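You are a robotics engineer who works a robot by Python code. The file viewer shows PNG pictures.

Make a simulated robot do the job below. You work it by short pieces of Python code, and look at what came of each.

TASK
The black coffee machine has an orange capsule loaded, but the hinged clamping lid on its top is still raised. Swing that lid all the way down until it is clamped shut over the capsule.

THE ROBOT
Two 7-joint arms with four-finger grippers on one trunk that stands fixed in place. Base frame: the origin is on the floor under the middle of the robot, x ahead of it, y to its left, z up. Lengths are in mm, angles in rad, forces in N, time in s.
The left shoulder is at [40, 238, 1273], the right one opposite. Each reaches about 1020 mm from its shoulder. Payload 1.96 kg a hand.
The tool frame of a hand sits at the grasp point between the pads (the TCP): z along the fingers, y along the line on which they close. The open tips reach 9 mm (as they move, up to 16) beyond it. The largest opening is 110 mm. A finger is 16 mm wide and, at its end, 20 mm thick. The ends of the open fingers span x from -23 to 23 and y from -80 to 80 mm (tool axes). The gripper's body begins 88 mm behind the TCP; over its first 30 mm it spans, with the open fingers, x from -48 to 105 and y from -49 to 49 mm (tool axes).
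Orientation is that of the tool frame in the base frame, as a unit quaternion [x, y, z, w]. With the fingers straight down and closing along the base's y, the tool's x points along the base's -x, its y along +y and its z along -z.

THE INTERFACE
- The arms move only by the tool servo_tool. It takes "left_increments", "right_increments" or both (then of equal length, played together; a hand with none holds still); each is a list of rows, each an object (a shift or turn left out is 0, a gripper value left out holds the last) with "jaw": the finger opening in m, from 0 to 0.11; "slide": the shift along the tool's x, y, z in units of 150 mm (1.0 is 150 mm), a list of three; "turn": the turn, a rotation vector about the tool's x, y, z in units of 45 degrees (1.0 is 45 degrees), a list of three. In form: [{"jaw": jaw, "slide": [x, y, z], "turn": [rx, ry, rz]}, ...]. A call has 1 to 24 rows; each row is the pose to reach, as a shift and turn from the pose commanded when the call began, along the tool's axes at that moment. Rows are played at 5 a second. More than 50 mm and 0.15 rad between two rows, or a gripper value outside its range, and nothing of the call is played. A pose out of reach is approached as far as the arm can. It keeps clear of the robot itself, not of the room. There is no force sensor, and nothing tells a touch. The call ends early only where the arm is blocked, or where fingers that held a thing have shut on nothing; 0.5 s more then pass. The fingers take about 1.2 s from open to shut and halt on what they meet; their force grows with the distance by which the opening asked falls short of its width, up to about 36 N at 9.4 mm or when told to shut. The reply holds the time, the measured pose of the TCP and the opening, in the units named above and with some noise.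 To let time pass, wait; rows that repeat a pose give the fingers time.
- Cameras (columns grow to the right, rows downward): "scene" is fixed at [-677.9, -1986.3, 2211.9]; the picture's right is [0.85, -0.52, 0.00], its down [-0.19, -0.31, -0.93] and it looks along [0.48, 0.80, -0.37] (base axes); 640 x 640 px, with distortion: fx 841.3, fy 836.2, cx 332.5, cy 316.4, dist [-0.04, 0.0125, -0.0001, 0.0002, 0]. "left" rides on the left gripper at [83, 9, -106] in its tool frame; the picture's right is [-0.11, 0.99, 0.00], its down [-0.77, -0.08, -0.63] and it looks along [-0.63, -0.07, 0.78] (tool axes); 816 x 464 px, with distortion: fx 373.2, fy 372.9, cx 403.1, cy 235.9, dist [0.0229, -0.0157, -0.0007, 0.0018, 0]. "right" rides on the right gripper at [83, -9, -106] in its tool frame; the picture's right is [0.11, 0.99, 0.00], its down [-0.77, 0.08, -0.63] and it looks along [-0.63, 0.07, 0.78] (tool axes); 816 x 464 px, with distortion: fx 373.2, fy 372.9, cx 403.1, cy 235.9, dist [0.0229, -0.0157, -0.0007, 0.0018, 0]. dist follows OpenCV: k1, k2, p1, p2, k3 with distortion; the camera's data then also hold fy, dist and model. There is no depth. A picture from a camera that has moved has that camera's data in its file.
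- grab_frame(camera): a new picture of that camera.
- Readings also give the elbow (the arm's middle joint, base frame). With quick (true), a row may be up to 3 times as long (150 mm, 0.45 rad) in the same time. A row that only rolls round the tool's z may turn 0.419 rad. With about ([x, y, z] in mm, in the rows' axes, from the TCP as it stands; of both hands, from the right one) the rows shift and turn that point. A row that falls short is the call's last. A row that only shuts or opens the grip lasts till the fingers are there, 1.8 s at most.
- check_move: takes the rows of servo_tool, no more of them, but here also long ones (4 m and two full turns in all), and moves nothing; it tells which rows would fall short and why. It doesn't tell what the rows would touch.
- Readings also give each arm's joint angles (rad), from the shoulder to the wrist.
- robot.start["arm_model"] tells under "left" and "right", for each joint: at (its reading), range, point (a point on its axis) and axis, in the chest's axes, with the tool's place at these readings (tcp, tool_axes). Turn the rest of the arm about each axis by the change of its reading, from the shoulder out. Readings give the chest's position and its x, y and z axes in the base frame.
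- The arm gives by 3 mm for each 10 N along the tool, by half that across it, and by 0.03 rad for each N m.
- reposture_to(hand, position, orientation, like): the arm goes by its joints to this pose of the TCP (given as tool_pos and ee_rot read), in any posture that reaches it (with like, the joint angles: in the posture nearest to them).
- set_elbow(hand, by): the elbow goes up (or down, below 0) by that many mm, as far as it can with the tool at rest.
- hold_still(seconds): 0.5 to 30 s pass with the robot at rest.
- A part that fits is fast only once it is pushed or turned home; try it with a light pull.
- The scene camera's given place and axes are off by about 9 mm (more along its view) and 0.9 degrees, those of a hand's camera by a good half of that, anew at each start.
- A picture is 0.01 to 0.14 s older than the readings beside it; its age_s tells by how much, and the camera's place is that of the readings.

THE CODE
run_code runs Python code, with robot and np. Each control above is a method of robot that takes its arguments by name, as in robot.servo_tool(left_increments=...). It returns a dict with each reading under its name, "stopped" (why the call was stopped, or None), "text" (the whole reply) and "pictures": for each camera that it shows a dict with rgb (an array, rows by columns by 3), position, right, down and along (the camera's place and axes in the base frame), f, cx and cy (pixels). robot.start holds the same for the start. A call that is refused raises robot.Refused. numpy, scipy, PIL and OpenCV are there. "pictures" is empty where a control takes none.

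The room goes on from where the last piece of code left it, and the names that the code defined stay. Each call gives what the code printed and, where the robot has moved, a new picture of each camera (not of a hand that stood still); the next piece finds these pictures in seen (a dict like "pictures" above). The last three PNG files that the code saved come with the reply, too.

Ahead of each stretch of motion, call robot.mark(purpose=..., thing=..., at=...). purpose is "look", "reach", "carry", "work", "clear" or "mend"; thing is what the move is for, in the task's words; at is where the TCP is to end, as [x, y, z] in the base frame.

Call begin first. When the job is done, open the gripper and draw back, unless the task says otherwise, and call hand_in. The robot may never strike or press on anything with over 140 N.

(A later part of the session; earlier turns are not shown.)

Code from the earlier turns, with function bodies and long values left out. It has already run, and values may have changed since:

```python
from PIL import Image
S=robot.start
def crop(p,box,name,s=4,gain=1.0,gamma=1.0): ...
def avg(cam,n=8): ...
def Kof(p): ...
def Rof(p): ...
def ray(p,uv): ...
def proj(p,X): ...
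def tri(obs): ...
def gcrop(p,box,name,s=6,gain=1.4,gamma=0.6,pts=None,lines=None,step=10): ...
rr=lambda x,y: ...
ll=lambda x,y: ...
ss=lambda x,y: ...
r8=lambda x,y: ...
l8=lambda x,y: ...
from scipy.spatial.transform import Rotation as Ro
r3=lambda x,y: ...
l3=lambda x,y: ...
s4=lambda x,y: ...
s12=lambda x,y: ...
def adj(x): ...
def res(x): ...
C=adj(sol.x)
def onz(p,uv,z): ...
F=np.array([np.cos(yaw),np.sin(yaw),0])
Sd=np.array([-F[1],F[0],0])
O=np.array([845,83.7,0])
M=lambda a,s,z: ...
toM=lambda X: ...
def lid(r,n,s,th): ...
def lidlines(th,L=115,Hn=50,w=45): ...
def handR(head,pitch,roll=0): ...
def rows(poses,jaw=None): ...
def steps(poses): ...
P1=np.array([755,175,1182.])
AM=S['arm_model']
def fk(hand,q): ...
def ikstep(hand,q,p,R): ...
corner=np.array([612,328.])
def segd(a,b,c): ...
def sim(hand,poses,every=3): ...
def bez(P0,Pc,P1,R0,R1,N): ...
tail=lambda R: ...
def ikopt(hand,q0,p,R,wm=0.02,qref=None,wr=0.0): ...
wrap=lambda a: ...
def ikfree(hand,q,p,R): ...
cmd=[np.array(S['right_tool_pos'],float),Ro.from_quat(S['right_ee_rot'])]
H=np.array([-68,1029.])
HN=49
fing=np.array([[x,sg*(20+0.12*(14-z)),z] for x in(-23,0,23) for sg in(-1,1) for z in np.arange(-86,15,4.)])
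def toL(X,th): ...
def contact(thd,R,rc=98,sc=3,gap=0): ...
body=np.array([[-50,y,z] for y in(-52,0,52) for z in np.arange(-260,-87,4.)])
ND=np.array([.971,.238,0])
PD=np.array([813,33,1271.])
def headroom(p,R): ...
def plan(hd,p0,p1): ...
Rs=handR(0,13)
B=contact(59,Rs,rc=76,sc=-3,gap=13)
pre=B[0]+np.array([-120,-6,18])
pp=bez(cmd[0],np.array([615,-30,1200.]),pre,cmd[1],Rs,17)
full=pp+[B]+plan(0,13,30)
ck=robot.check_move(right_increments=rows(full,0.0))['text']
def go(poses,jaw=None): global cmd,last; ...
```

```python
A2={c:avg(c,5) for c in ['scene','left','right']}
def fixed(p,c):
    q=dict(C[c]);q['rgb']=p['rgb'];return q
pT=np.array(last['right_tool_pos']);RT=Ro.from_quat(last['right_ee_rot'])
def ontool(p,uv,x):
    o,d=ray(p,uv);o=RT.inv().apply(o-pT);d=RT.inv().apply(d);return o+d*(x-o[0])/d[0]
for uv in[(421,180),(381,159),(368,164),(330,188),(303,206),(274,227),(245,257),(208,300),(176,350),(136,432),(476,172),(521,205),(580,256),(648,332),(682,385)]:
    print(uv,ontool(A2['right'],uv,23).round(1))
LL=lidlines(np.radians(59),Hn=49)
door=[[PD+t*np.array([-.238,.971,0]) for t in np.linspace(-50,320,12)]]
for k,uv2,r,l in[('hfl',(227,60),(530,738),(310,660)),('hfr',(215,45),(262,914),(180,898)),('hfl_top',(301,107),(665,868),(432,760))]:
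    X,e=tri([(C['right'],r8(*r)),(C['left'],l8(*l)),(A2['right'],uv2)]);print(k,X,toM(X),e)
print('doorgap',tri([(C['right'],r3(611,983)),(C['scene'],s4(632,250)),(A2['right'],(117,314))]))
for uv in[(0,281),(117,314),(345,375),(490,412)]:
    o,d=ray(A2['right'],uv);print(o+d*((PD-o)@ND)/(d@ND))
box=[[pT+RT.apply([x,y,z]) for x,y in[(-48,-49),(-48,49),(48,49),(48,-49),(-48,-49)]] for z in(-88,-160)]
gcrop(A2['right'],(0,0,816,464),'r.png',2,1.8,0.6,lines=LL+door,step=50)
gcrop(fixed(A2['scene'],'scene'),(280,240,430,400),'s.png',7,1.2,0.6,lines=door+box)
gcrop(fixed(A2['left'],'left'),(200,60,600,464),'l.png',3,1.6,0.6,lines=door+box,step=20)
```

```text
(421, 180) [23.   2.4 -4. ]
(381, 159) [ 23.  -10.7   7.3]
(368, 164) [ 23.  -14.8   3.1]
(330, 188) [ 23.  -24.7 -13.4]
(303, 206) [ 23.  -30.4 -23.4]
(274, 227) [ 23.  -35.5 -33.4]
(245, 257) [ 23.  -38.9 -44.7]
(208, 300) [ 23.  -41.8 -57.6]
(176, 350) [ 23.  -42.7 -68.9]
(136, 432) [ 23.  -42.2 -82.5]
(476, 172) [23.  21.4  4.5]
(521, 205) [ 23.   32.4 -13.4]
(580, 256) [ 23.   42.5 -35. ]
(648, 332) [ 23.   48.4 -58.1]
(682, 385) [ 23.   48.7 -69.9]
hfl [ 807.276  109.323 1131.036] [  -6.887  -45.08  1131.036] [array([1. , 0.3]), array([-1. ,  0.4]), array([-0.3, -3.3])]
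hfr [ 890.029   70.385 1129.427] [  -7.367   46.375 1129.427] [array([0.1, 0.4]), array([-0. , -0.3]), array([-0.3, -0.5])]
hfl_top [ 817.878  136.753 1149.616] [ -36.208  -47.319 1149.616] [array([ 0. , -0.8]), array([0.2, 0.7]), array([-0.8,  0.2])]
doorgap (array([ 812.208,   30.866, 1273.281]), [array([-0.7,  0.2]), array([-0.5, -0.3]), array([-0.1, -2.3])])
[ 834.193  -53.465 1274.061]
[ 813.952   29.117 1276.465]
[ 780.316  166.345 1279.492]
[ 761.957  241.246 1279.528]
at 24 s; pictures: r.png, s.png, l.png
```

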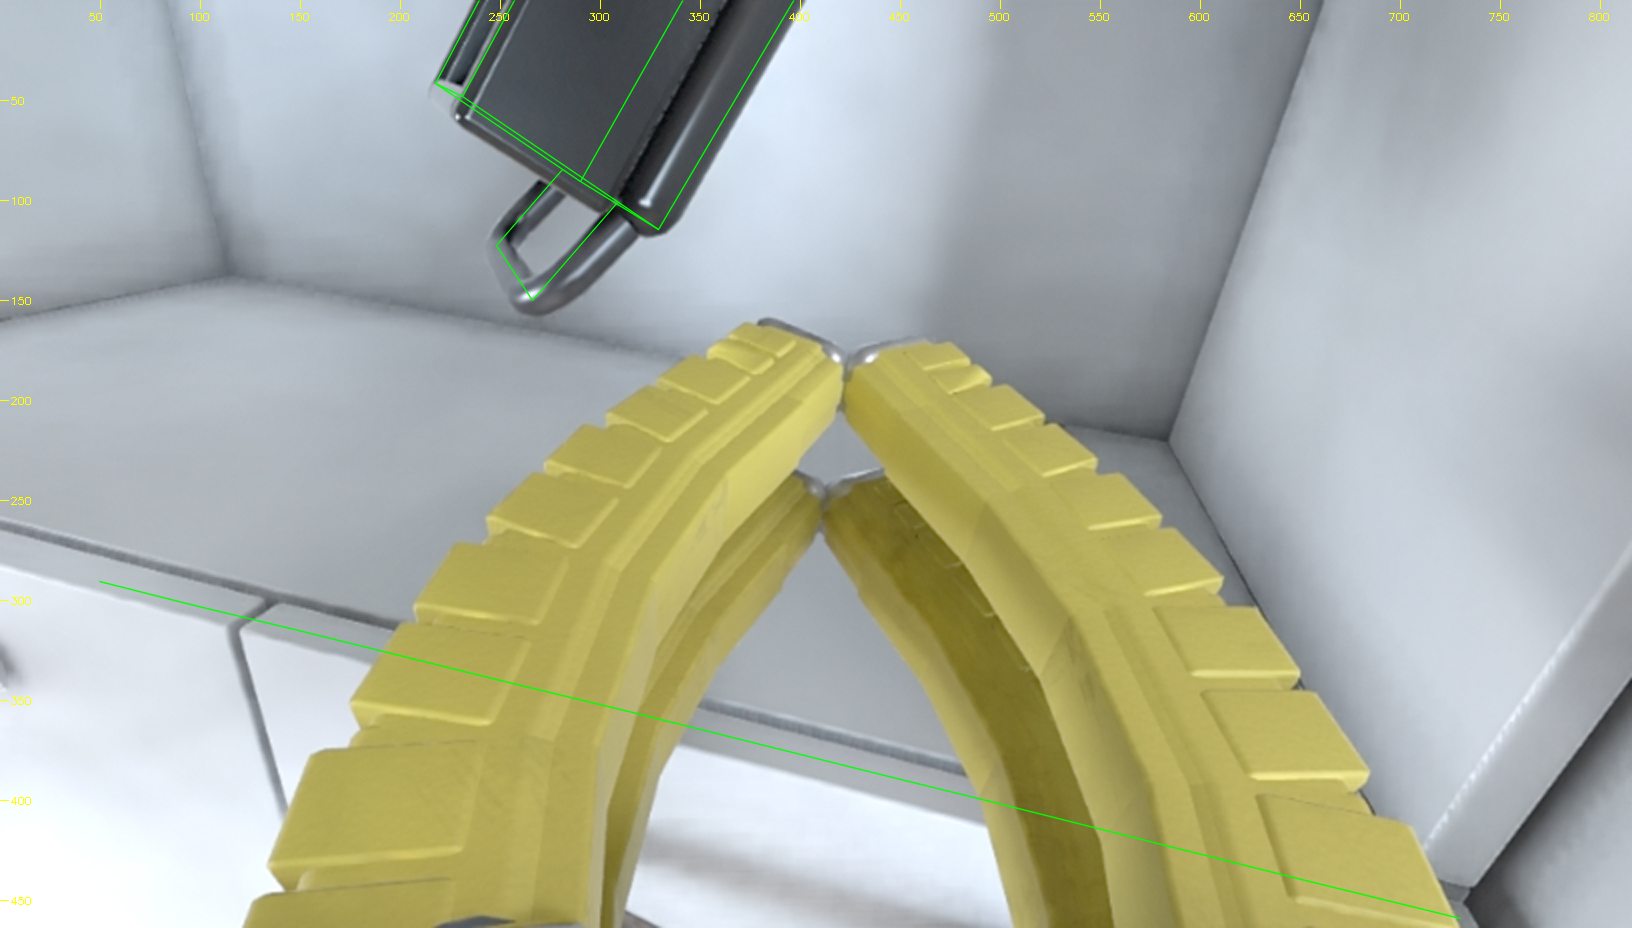

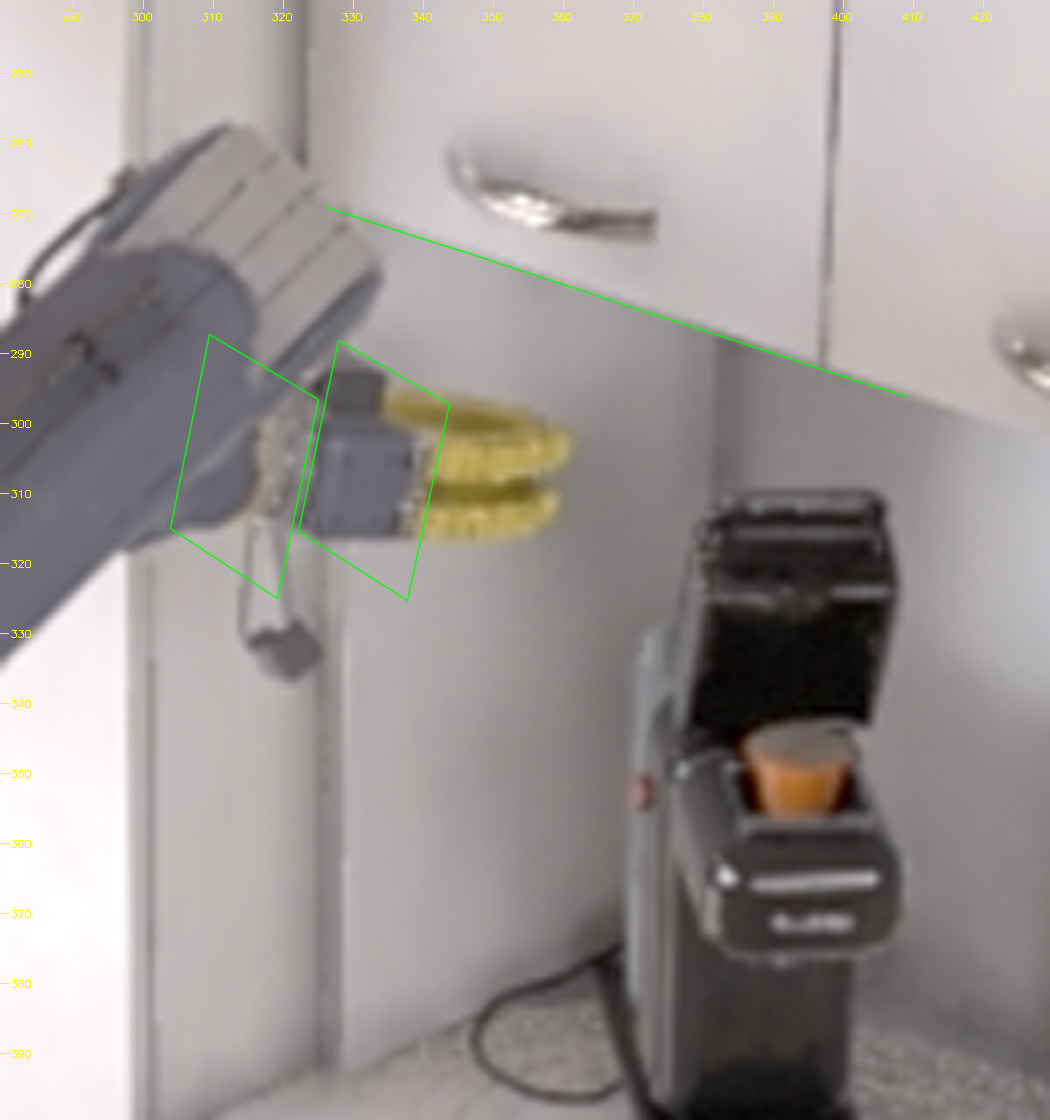

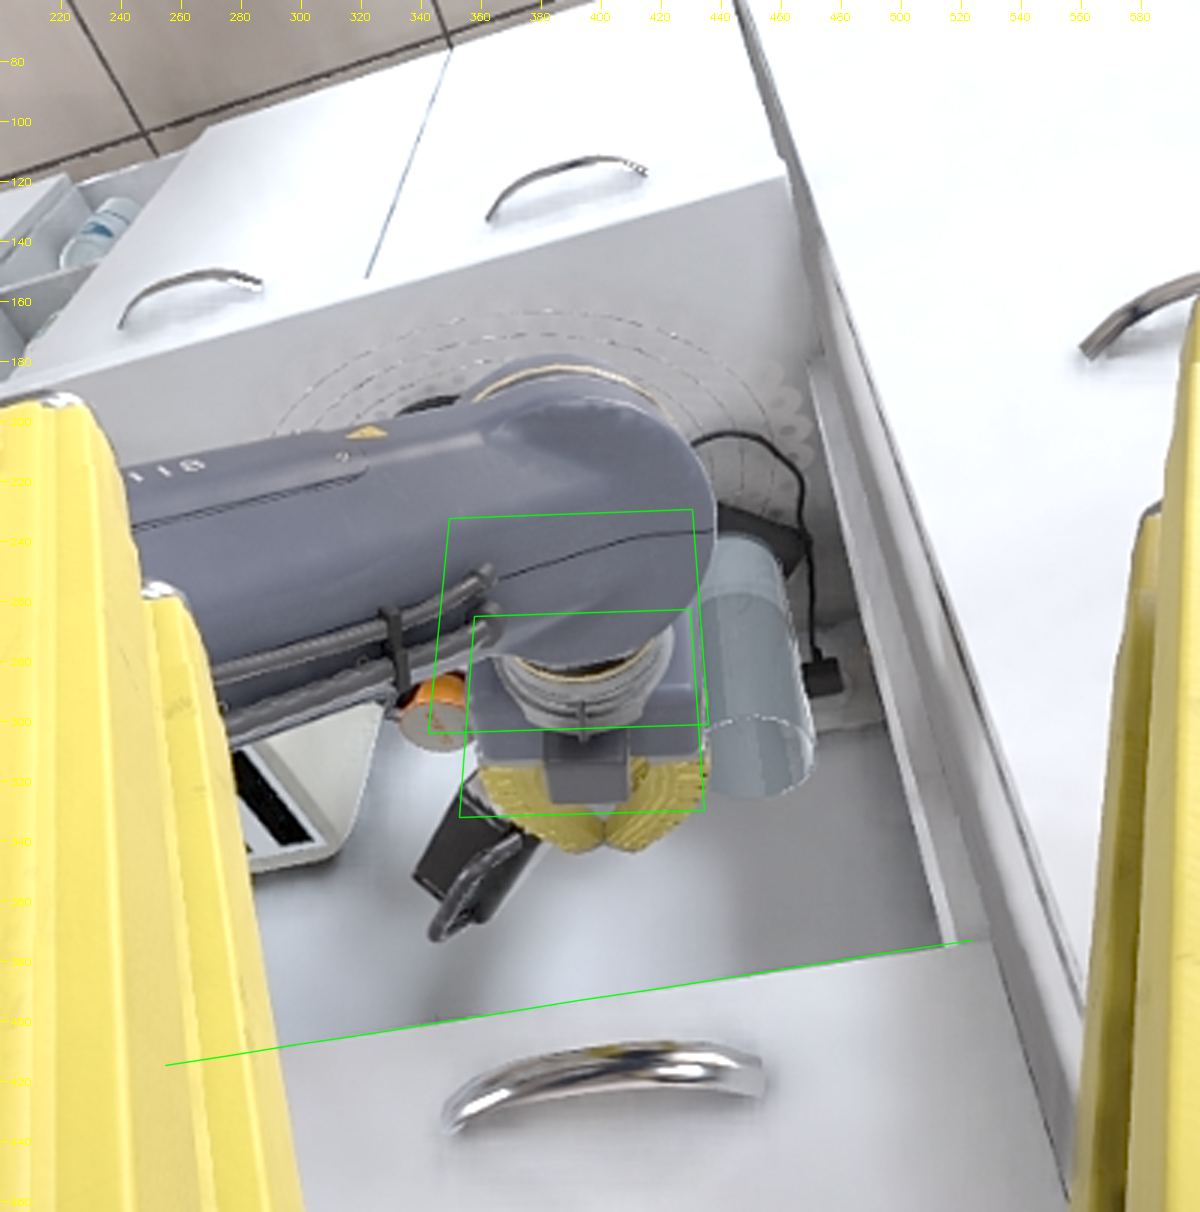

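```python
hw=lambda z:np.interp(z,[-88,-70,-58,-34,-13,4,8],[46,46,45,39,28.5,18,14])
fing=np.array([[x,sg*hw(z),z] for x in(-23,0,23) for sg in(-1,1) for z in np.arange(-86,8.1,2.)])
HN=52;H=np.array([-68,1030.])
def contact(thd,R,rc=98,sc=3,gap=0):
    th=np.radians(thd);p=lid(rc,HN,sc,th)-R.apply([23,-15,7])
    L=toL(p+R.apply(fing),th);m=(np.abs(L[:,2])<45)&(L[:,0]<152)
    top=np.where(L[:,0]<118,HN,HN-4-(L[:,0]-118)*0.2)
    pen=(top-L[:,1])[m].max();nv=lid(0,1,0,th)-lid(0,0,0,th)
    return p+nv*(pen+gap),R
def arc(th):
    u=np.clip(1-th/59,0,1);return contact(th,handR(0,13+17*u),rc=78+20*u,sc=-10+13*u)
B=contact(59,Rs,rc=78,sc=-10,gap=10)
p0=cmd[0].copy();pc=np.array([800,B[0][1]+2,B[0][2]+8])
pin=bez(p0,pc,B[0],Rs,Rs,6)
def lidgap(p,R,thd):
    L=toL(p+R.apply(fing),np.radians(thd))
    return np.linalg.norm(np.c_[np.maximum(L[:,0]-120,0),np.maximum(L[:,1]-HN,0),np.maximum(abs(L[:,2])-47,0)],axis=1).min()
for x in pin: print(x[0].round(),round(headroom(*x)),round(lidgap(*x,59),1))
sw=[arc(t) for t in(59,52,44,36,28,20,12,5,0)]
for x in sw: print(x[0].round(),toM(x[0]).round(),round(headroom(*x)))
ck=robot.check_move(right_increments=rows(pin+sw))['text'];print(ck,steps(pin))
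if ck.startswith('every') and min(headroom(*x) for x in pin)>22:
    robot.mark(purpose='reach',thing='clamping lid of the coffee machine',at=B[0].tolist())
    go(pin)
```

```text
[ 764.  189. 1178.] 68 60.5
[ 783.  194. 1177.] 57 48.3
[ 809.  199. 1176.] 36 31.9
[ 839.  202. 1174.] 26 19.3
[ 866.  202. 1172.] 23 10.5
[ 882.  202. 1170.] 21 7.7
[ 878.  195. 1165.] [-114.  -18. 1165.] 27
[ 871.  175. 1166.] [ -94.  -16. 1166.] 24
[ 863.  152. 1162.] [ -70.  -13. 1162.] 27
[ 857.  132. 1154.] [ -49.  -10. 1154.] 33
[ 851.  114. 1144.] [ -30.   -8. 1144.] 41
[ 847.   99. 1134.] [ -15.   -5. 1134.] 49
[ 844.   87. 1124.] [  -2.   -2. 1124.] 56
[ 841.   77. 1114.] [   8.   -0. 1114.] 63
[ 840.   70. 1106.] [  14.    1. 1106.] 68
every row is in reach (np.float64(30.138760732285142), 1.1203937724651545e-16)
at 26 s; pictures: scene
```

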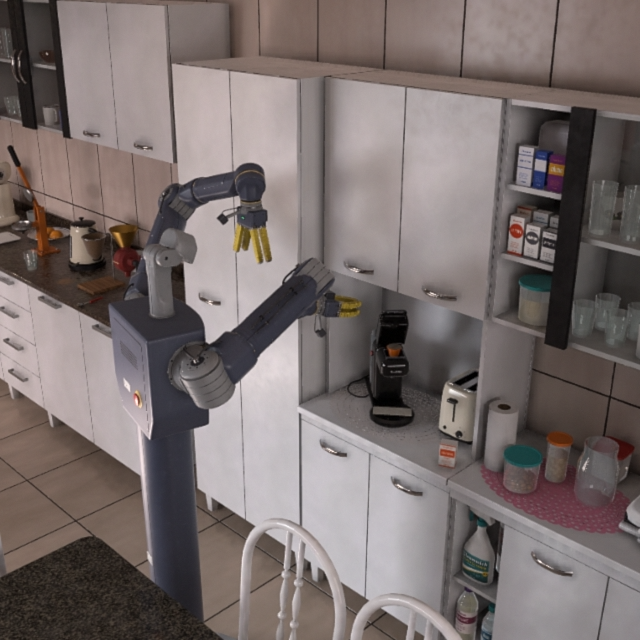

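```python
B=(B[0]+np.array([-1,2,-3]),Rs)
pin=bez(cmd[0].copy(),np.array([800,206,1173.]),B[0],Rs,Rs,6)
robot.mark(purpose='reach',thing='clamping lid of the coffee machine',at=B[0].tolist())
r=go(pin)
gcrop(fixed(avg('scene',4),'scene'),(310,260,440,400),'s.png',7,1.2,0.6)
```

```text
clock: 27.8
left_tool_pos: [393.6, 212.4, 1415.5]
left_ee_rot: [-0.03, 1.0, 0.0, 0.0]
left_finger_gap: 110.0
left_joint angles: [2.367, 0.747, -1.555, 1.918, -1.696, 2.372, -2.677]
left_elbow: [280.7, 513.4, 1520.9]
right_tool_pos: [881.7, 204.1, 1168.8]
right_ee_rot: [0.001, 0.783, 0.0, 0.622]
right_finger_gap: 0.1
right_joint angles: [1.709, -0.393, -2.232, 0.682, -2.719, 1.038, -1.621]
right_elbow: [435.2, -44.5, 1308.8]
right joints allow a turn about the tool's z of: [4.712, -1.396]
chest position: [-0.0, 0.6, 1272.9]
chest axes: [[1.0, 0.0, 0.0001], [0.0, 1.0, 0.0], [-0.0001, 0.0, 1.0]]
stopped None err [ 1.039 -0.143  1.612] [ 0.001  0.001 -0.002]
at 28 s; pictures: scene, right, s.png
```

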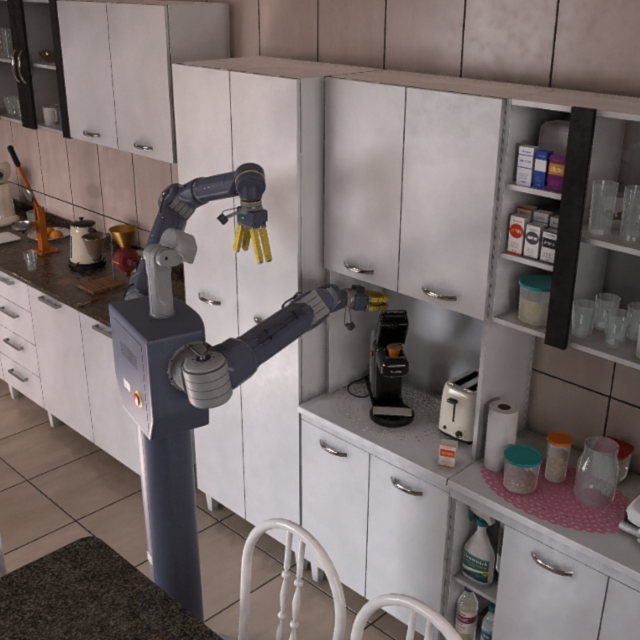

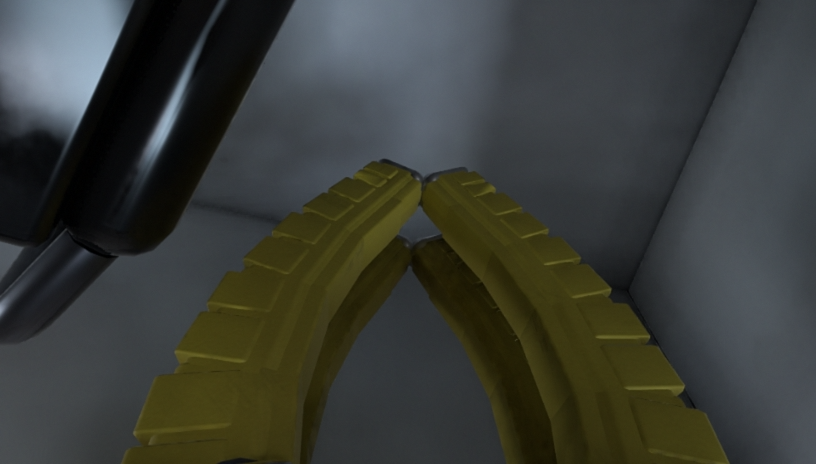

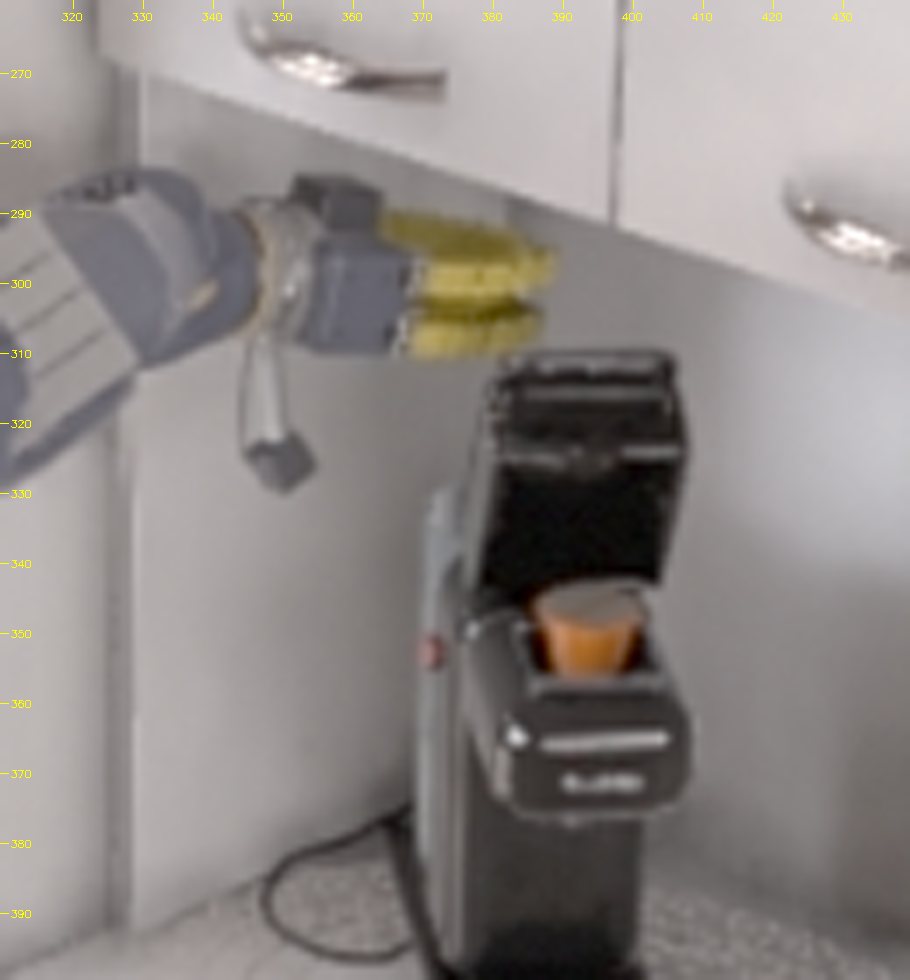

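```python
sw=[arc(t) for t in(59,56,52,47,42,37,32,27,22,18,15)]
print(steps(sw))
robot.mark(purpose='work',thing='clamping lid of the coffee machine',at=sw[-1][0].tolist())
r=go(sw)
A3={c:avg(c,4) for c in ['scene','left','right']}
LL=lidlines(np.radians(15),L=118,Hn=52)
gcrop(fixed(A3['scene'],'scene'),(330,280,440,430),'s.png',7,1.3,0.55)
gcrop(fixed(A3['scene'],'scene'),(330,280,440,430),'s2.png',7,1.3,0.55,lines=LL)
gcrop(A3['right'],(0,0,816,464),'r.png',2,1.8,0.6,step=50)
```

```text
(np.float64(15.67375127021592), 0.025144573969410094)
clock: 30.6
left_tool_pos: [393.7, 212.2, 1415.5]
left_ee_rot: [-0.03, 1.0, -0.001, 0.0]
left_finger_gap: 110.0
left_joint angles: [2.367, 0.749, -1.555, 1.918, -1.696, 2.37, -2.677]
left_elbow: [280.7, 513.4, 1520.9]
right_tool_pos: [845.9, 90.7, 1128.7]
right_ee_rot: [-0.001, 0.847, -0.001, 0.532]
right_finger_gap: 0.1
right_joint angles: [1.843, -0.093, -2.211, 1.215, -2.669, 1.115, -1.583]
right_elbow: [464.3, -170.4, 1370.2]
right joints allow a turn about the tool's z of: [4.712, -1.745]
chest position: [0.1, 0.4, 1272.9]
chest axes: [[1.0, 0.0, 0.0], [0.0, 1.0, 0.0002], [0.0, -0.0002, 1.0]]
stopped None err [ 1.078 -0.668  0.58 ] [-0.003  0.001  0.001]
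at 31 s; pictures: scene, right, s.png, s2.png, r.png
```

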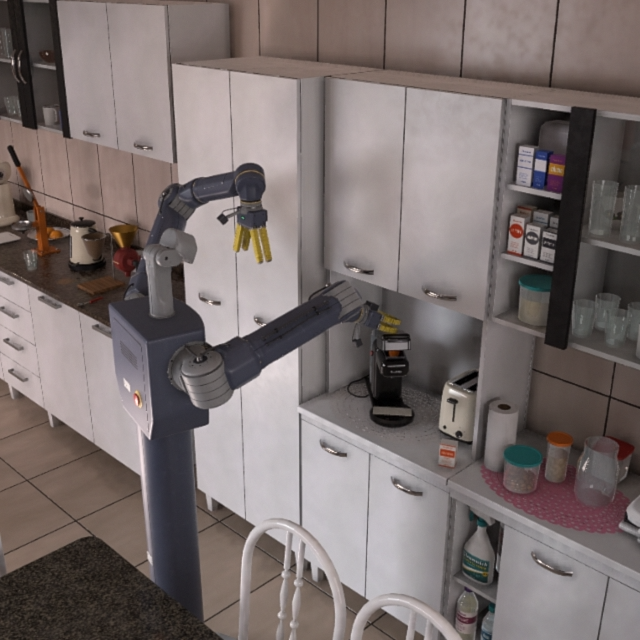

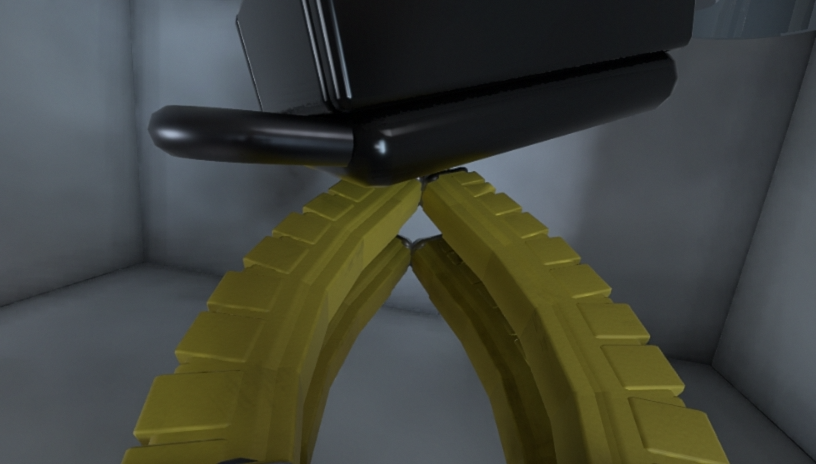

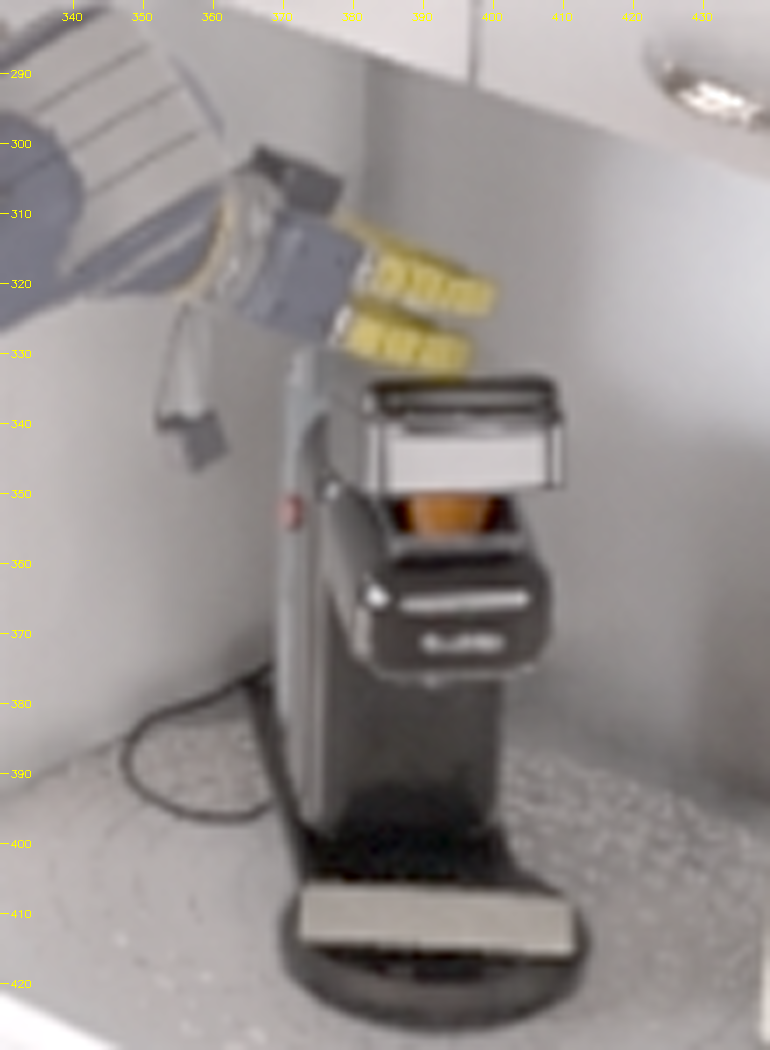

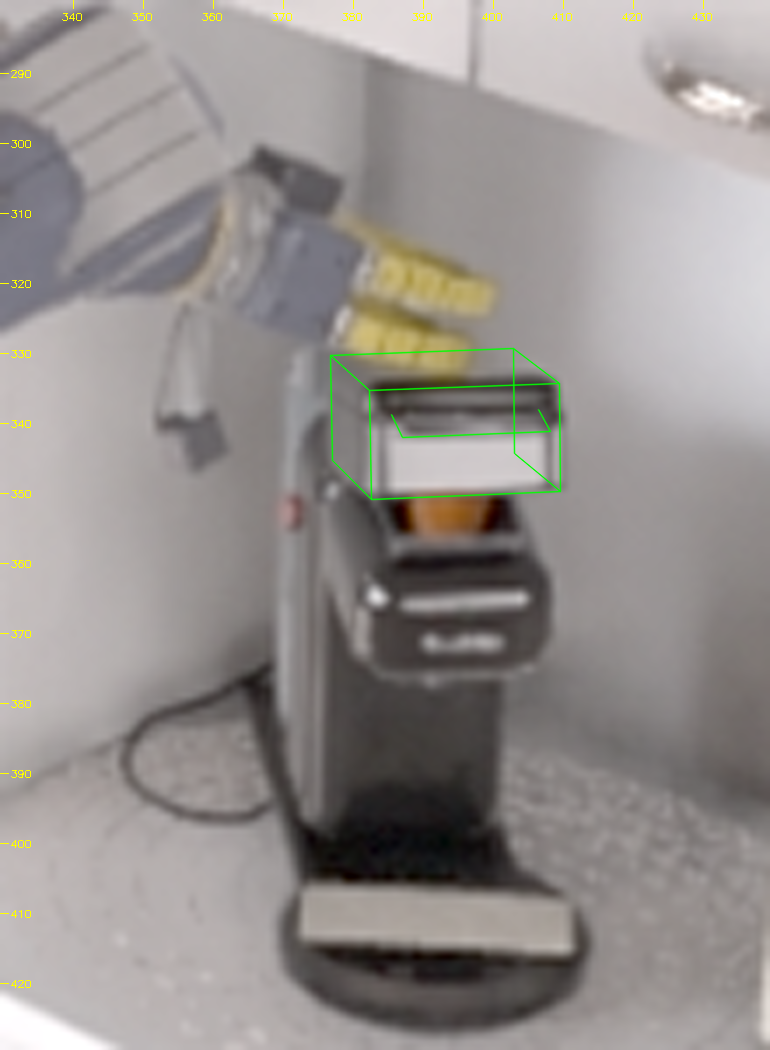

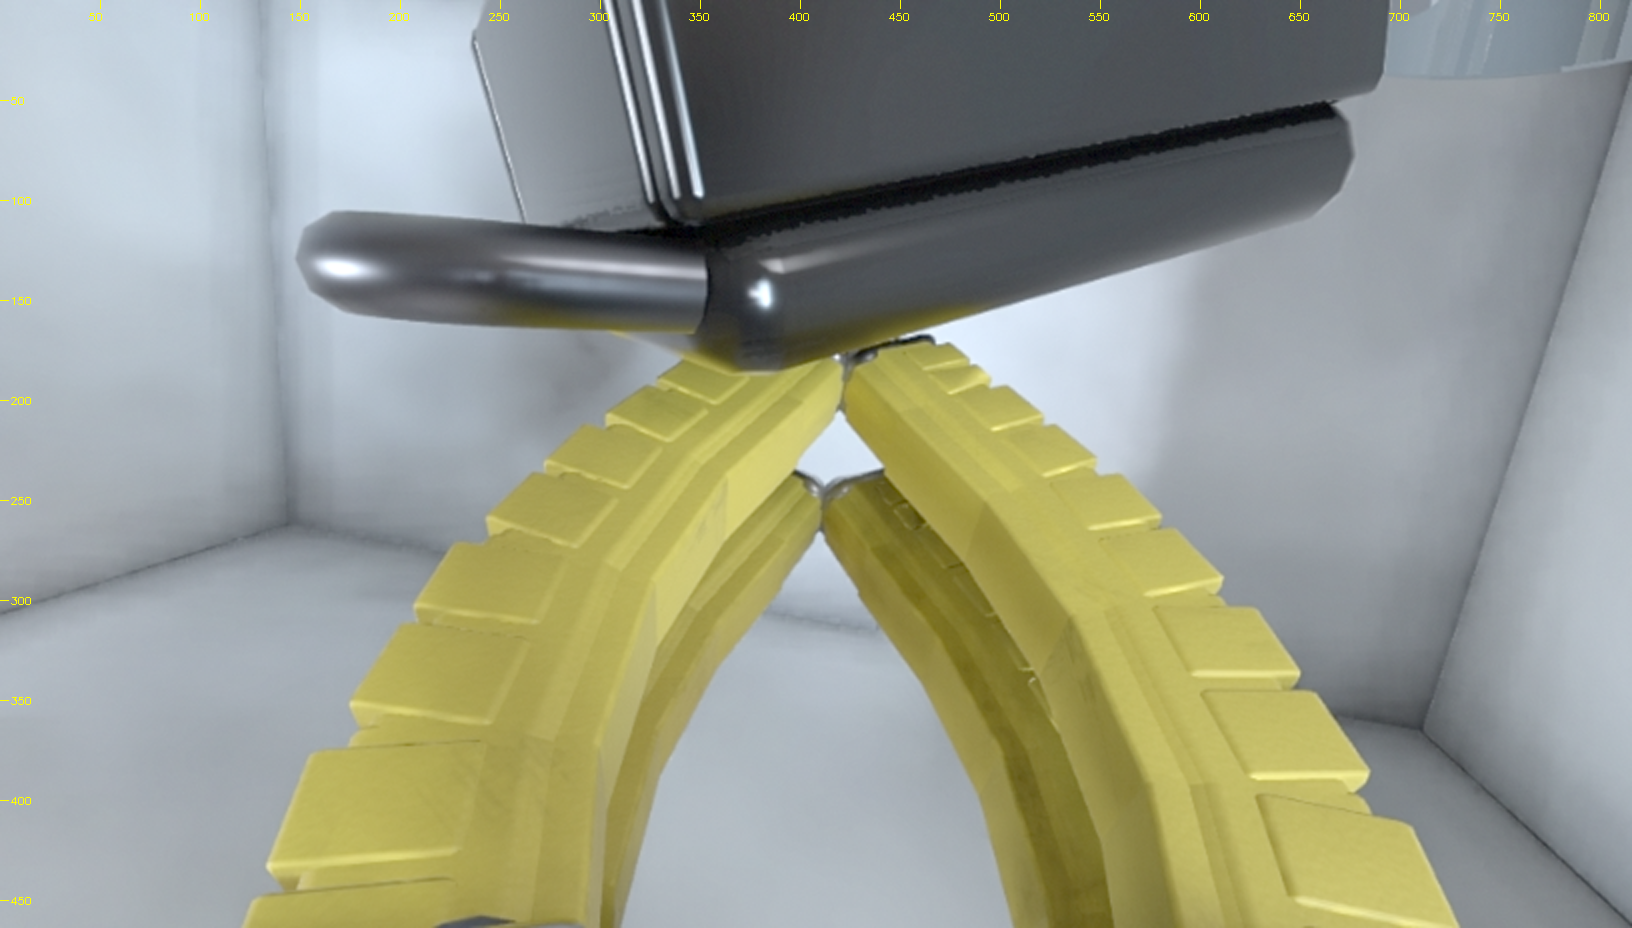

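```python
sw=[arc(t) for t in(12,8.5,5,2,0)]
E=sw[-1]
sw+=[(E[0]+np.array([0,0,-d])+F*d*0.3,E[1]) for d in(3,5)]
robot.mark(purpose='work',thing='clamping lid of the coffee machine',at=sw[-1][0].tolist())
r=go(sw)
A4={c:avg(c,4) for c in ['scene','left','right']}
LL=lidlines(np.radians(0),L=118,Hn=52)
gcrop(fixed(A4['scene'],'scene'),(330,280,440,430),'s.png',7,1.3,0.55)
gcrop(fixed(A4['scene'],'scene'),(330,280,440,430),'s2.png',7,1.3,0.55,lines=LL)
gcrop(fixed(A4['left'],'left'),(290,180,490,390),'l.png',5,1.8,0.6)
```

```text
clock: 32.9
left_tool_pos: [393.5, 212.6, 1415.5]
left_ee_rot: [-0.03, 1.0, -0.001, 0.0]
left_finger_gap: 110.0
left_joint angles: [2.367, 0.749, -1.555, 1.918, -1.696, 2.372, -2.677]
left_elbow: [280.7, 513.4, 1520.9]
right_tool_pos: [839.6, 70.0, 1103.6]
right_ee_rot: [-0.002, 0.866, 0.002, 0.5]
right_finger_gap: 0.1
right_joint angles: [1.829, -0.047, -2.208, 1.248, -2.618, 1.086, -1.609]
right_elbow: [470.7, -190.2, 1365.3]
right joints allow a turn about the tool's z of: [4.887, -1.571]
chest position: [-0.0, 0.7, 1272.9]
chest axes: [[1.0, 0.0001, 0.0001], [-0.0001, 1.0, 0.0], [-0.0001, 0.0, 1.0]]
stopped None err [0.016 1.023 2.681] [ 0.001 -0.     0.005]
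at 34 s; pictures: scene, right, s.png, s2.png, l.png
```

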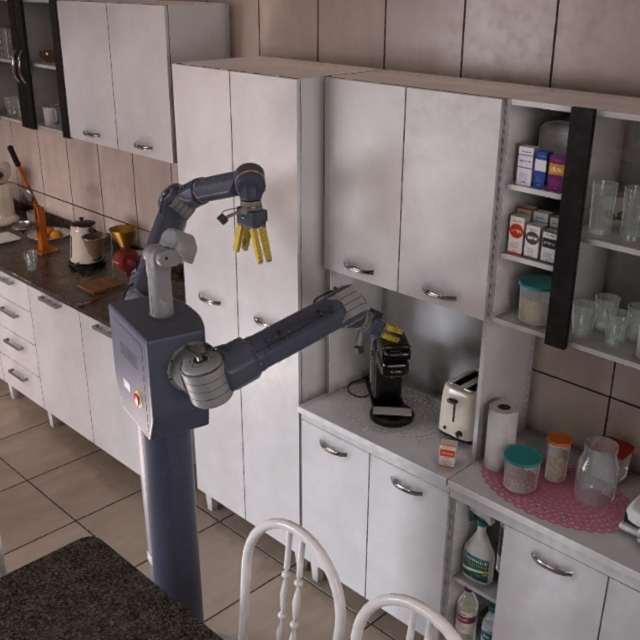

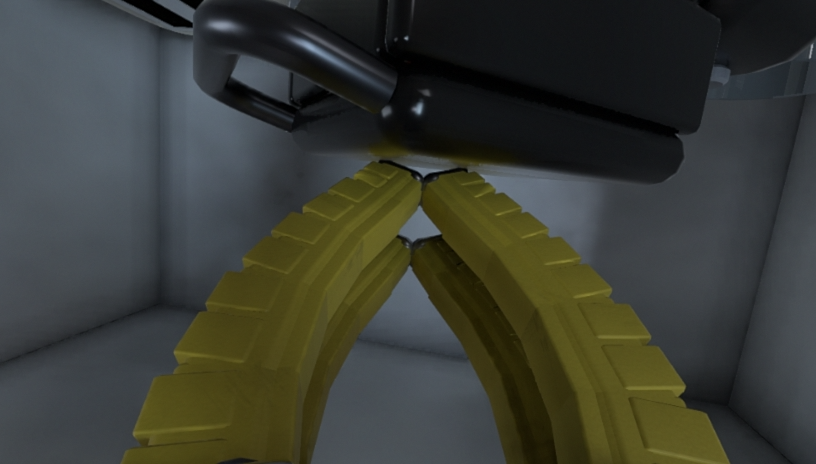

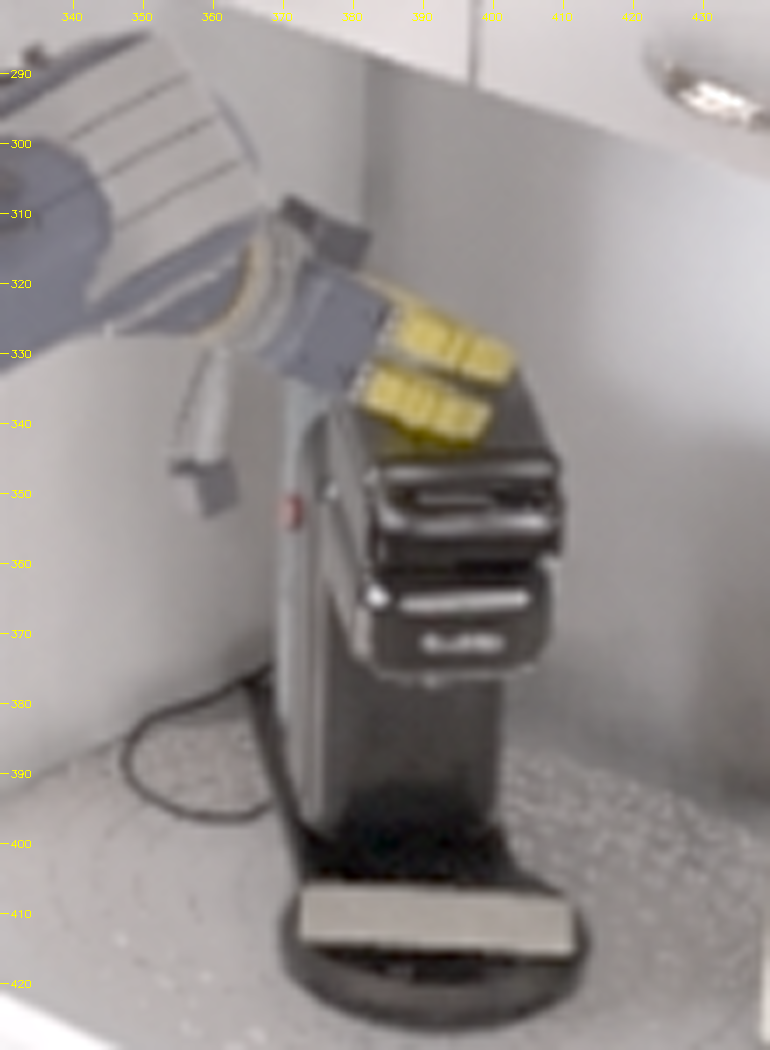

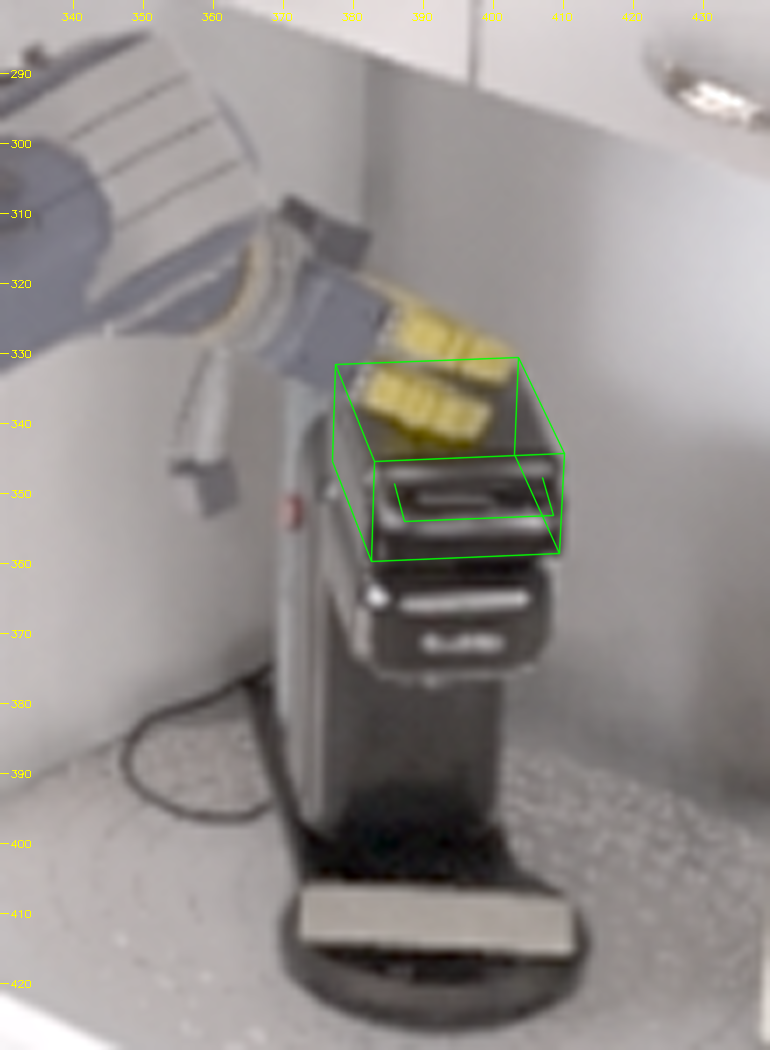

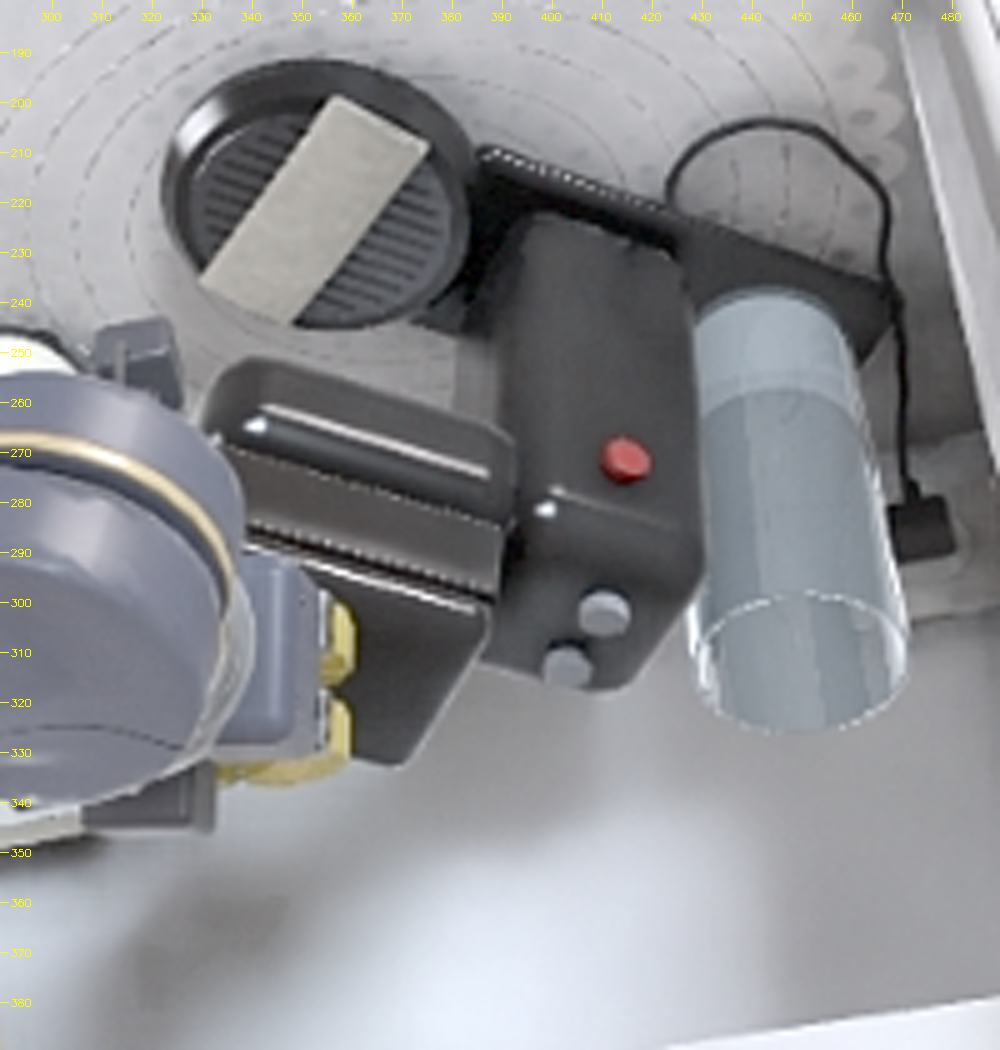

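```python
l5=lambda x,y:(290+(x+.5)/5-.5,180+(y+.5)/5-.5)
def ons(p,uv,s):
    o,d=ray(p,uv);return toM(o+d*(s-(o-O)@Sd)/(d@Sd))
for n,a,b,s in[('head',(262,408),(488,472),-44),('hood low',(222,445),(500,528),-46),('top',(248,545),(475,610),-43)]:
    a=ons(C['left'],l5(*a),s);b=ons(C['left'],l5(*b),s);print(n,a,b,np.degrees(np.arctan2(a[2]-b[2],a[0]-b[0])))
p=cmd[0].copy()
pr=[(p+np.array([0,0,-d]),cmd[1]) for d in(2,4)]
robot.mark(purpose='work',thing='clamping lid of the coffee machine',at=pr[-1][0].tolist())
r=go(pr)
A5={c:avg(c,4) for c in ['scene','left','right']}
gcrop(fixed(A5['scene'],'scene'),(330,280,440,430),'s.png',7,1.3,0.55)
gcrop(fixed(A5['left'],'left'),(290,180,490,390),'l.png',5,1.8,0.6)
im=np.vstack([A4['right']['rgb'][:230],A5['right']['rgb'][:230]])
Image.fromarray((np.clip(im/255*2,0,1)**.55*255).astype(np.uint8)).resize((1632,920)).save('r.png')
```

```text
head [ 28.    -44.    995.665] [-64.824 -44.    994.465] 0.7407376949859609
hood low [  40.456  -46.    1022.854] [ -69.946  -46.    1024.641] -0.9274415661491665
top [  23.992  -43.    1064.408] [ -62.387  -43.    1065.771] -0.904141357688082
clock: 34.4
left_tool_pos: [393.2, 212.4, 1415.6]
left_ee_rot: [-0.03, 1.0, -0.001, 0.0]
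left_finger_gap: 110.0
left_joint angles: [2.367, 0.749, -1.555, 1.918, -1.696, 2.372, -2.677]
left_elbow: [280.7, 513.4, 1520.9]
right_tool_pos: [839.7, 69.5, 1103.2]
right_ee_rot: [-0.001, 0.866, 0.001, 0.501]
right_finger_gap: 0.1
right_joint angles: [1.826, -0.047, -2.208, 1.248, -2.621, 1.087, -1.606]
right_elbow: [472.7, -187.4, 1365.0]
right joints allow a turn about the tool's z of: [4.887, -1.745]
chest position: [-0.3, 0.6, 1272.9]
chest axes: [[1.0, 0.0, 0.0003], [0.0, 1.0, 0.0], [-0.0003, 0.0, 1.0]]
stopped None err [0.116 0.523 6.281] [ 0.001 -0.002  0.003]
at 35 s; pictures: scene, s.png, l.png, r.png
```

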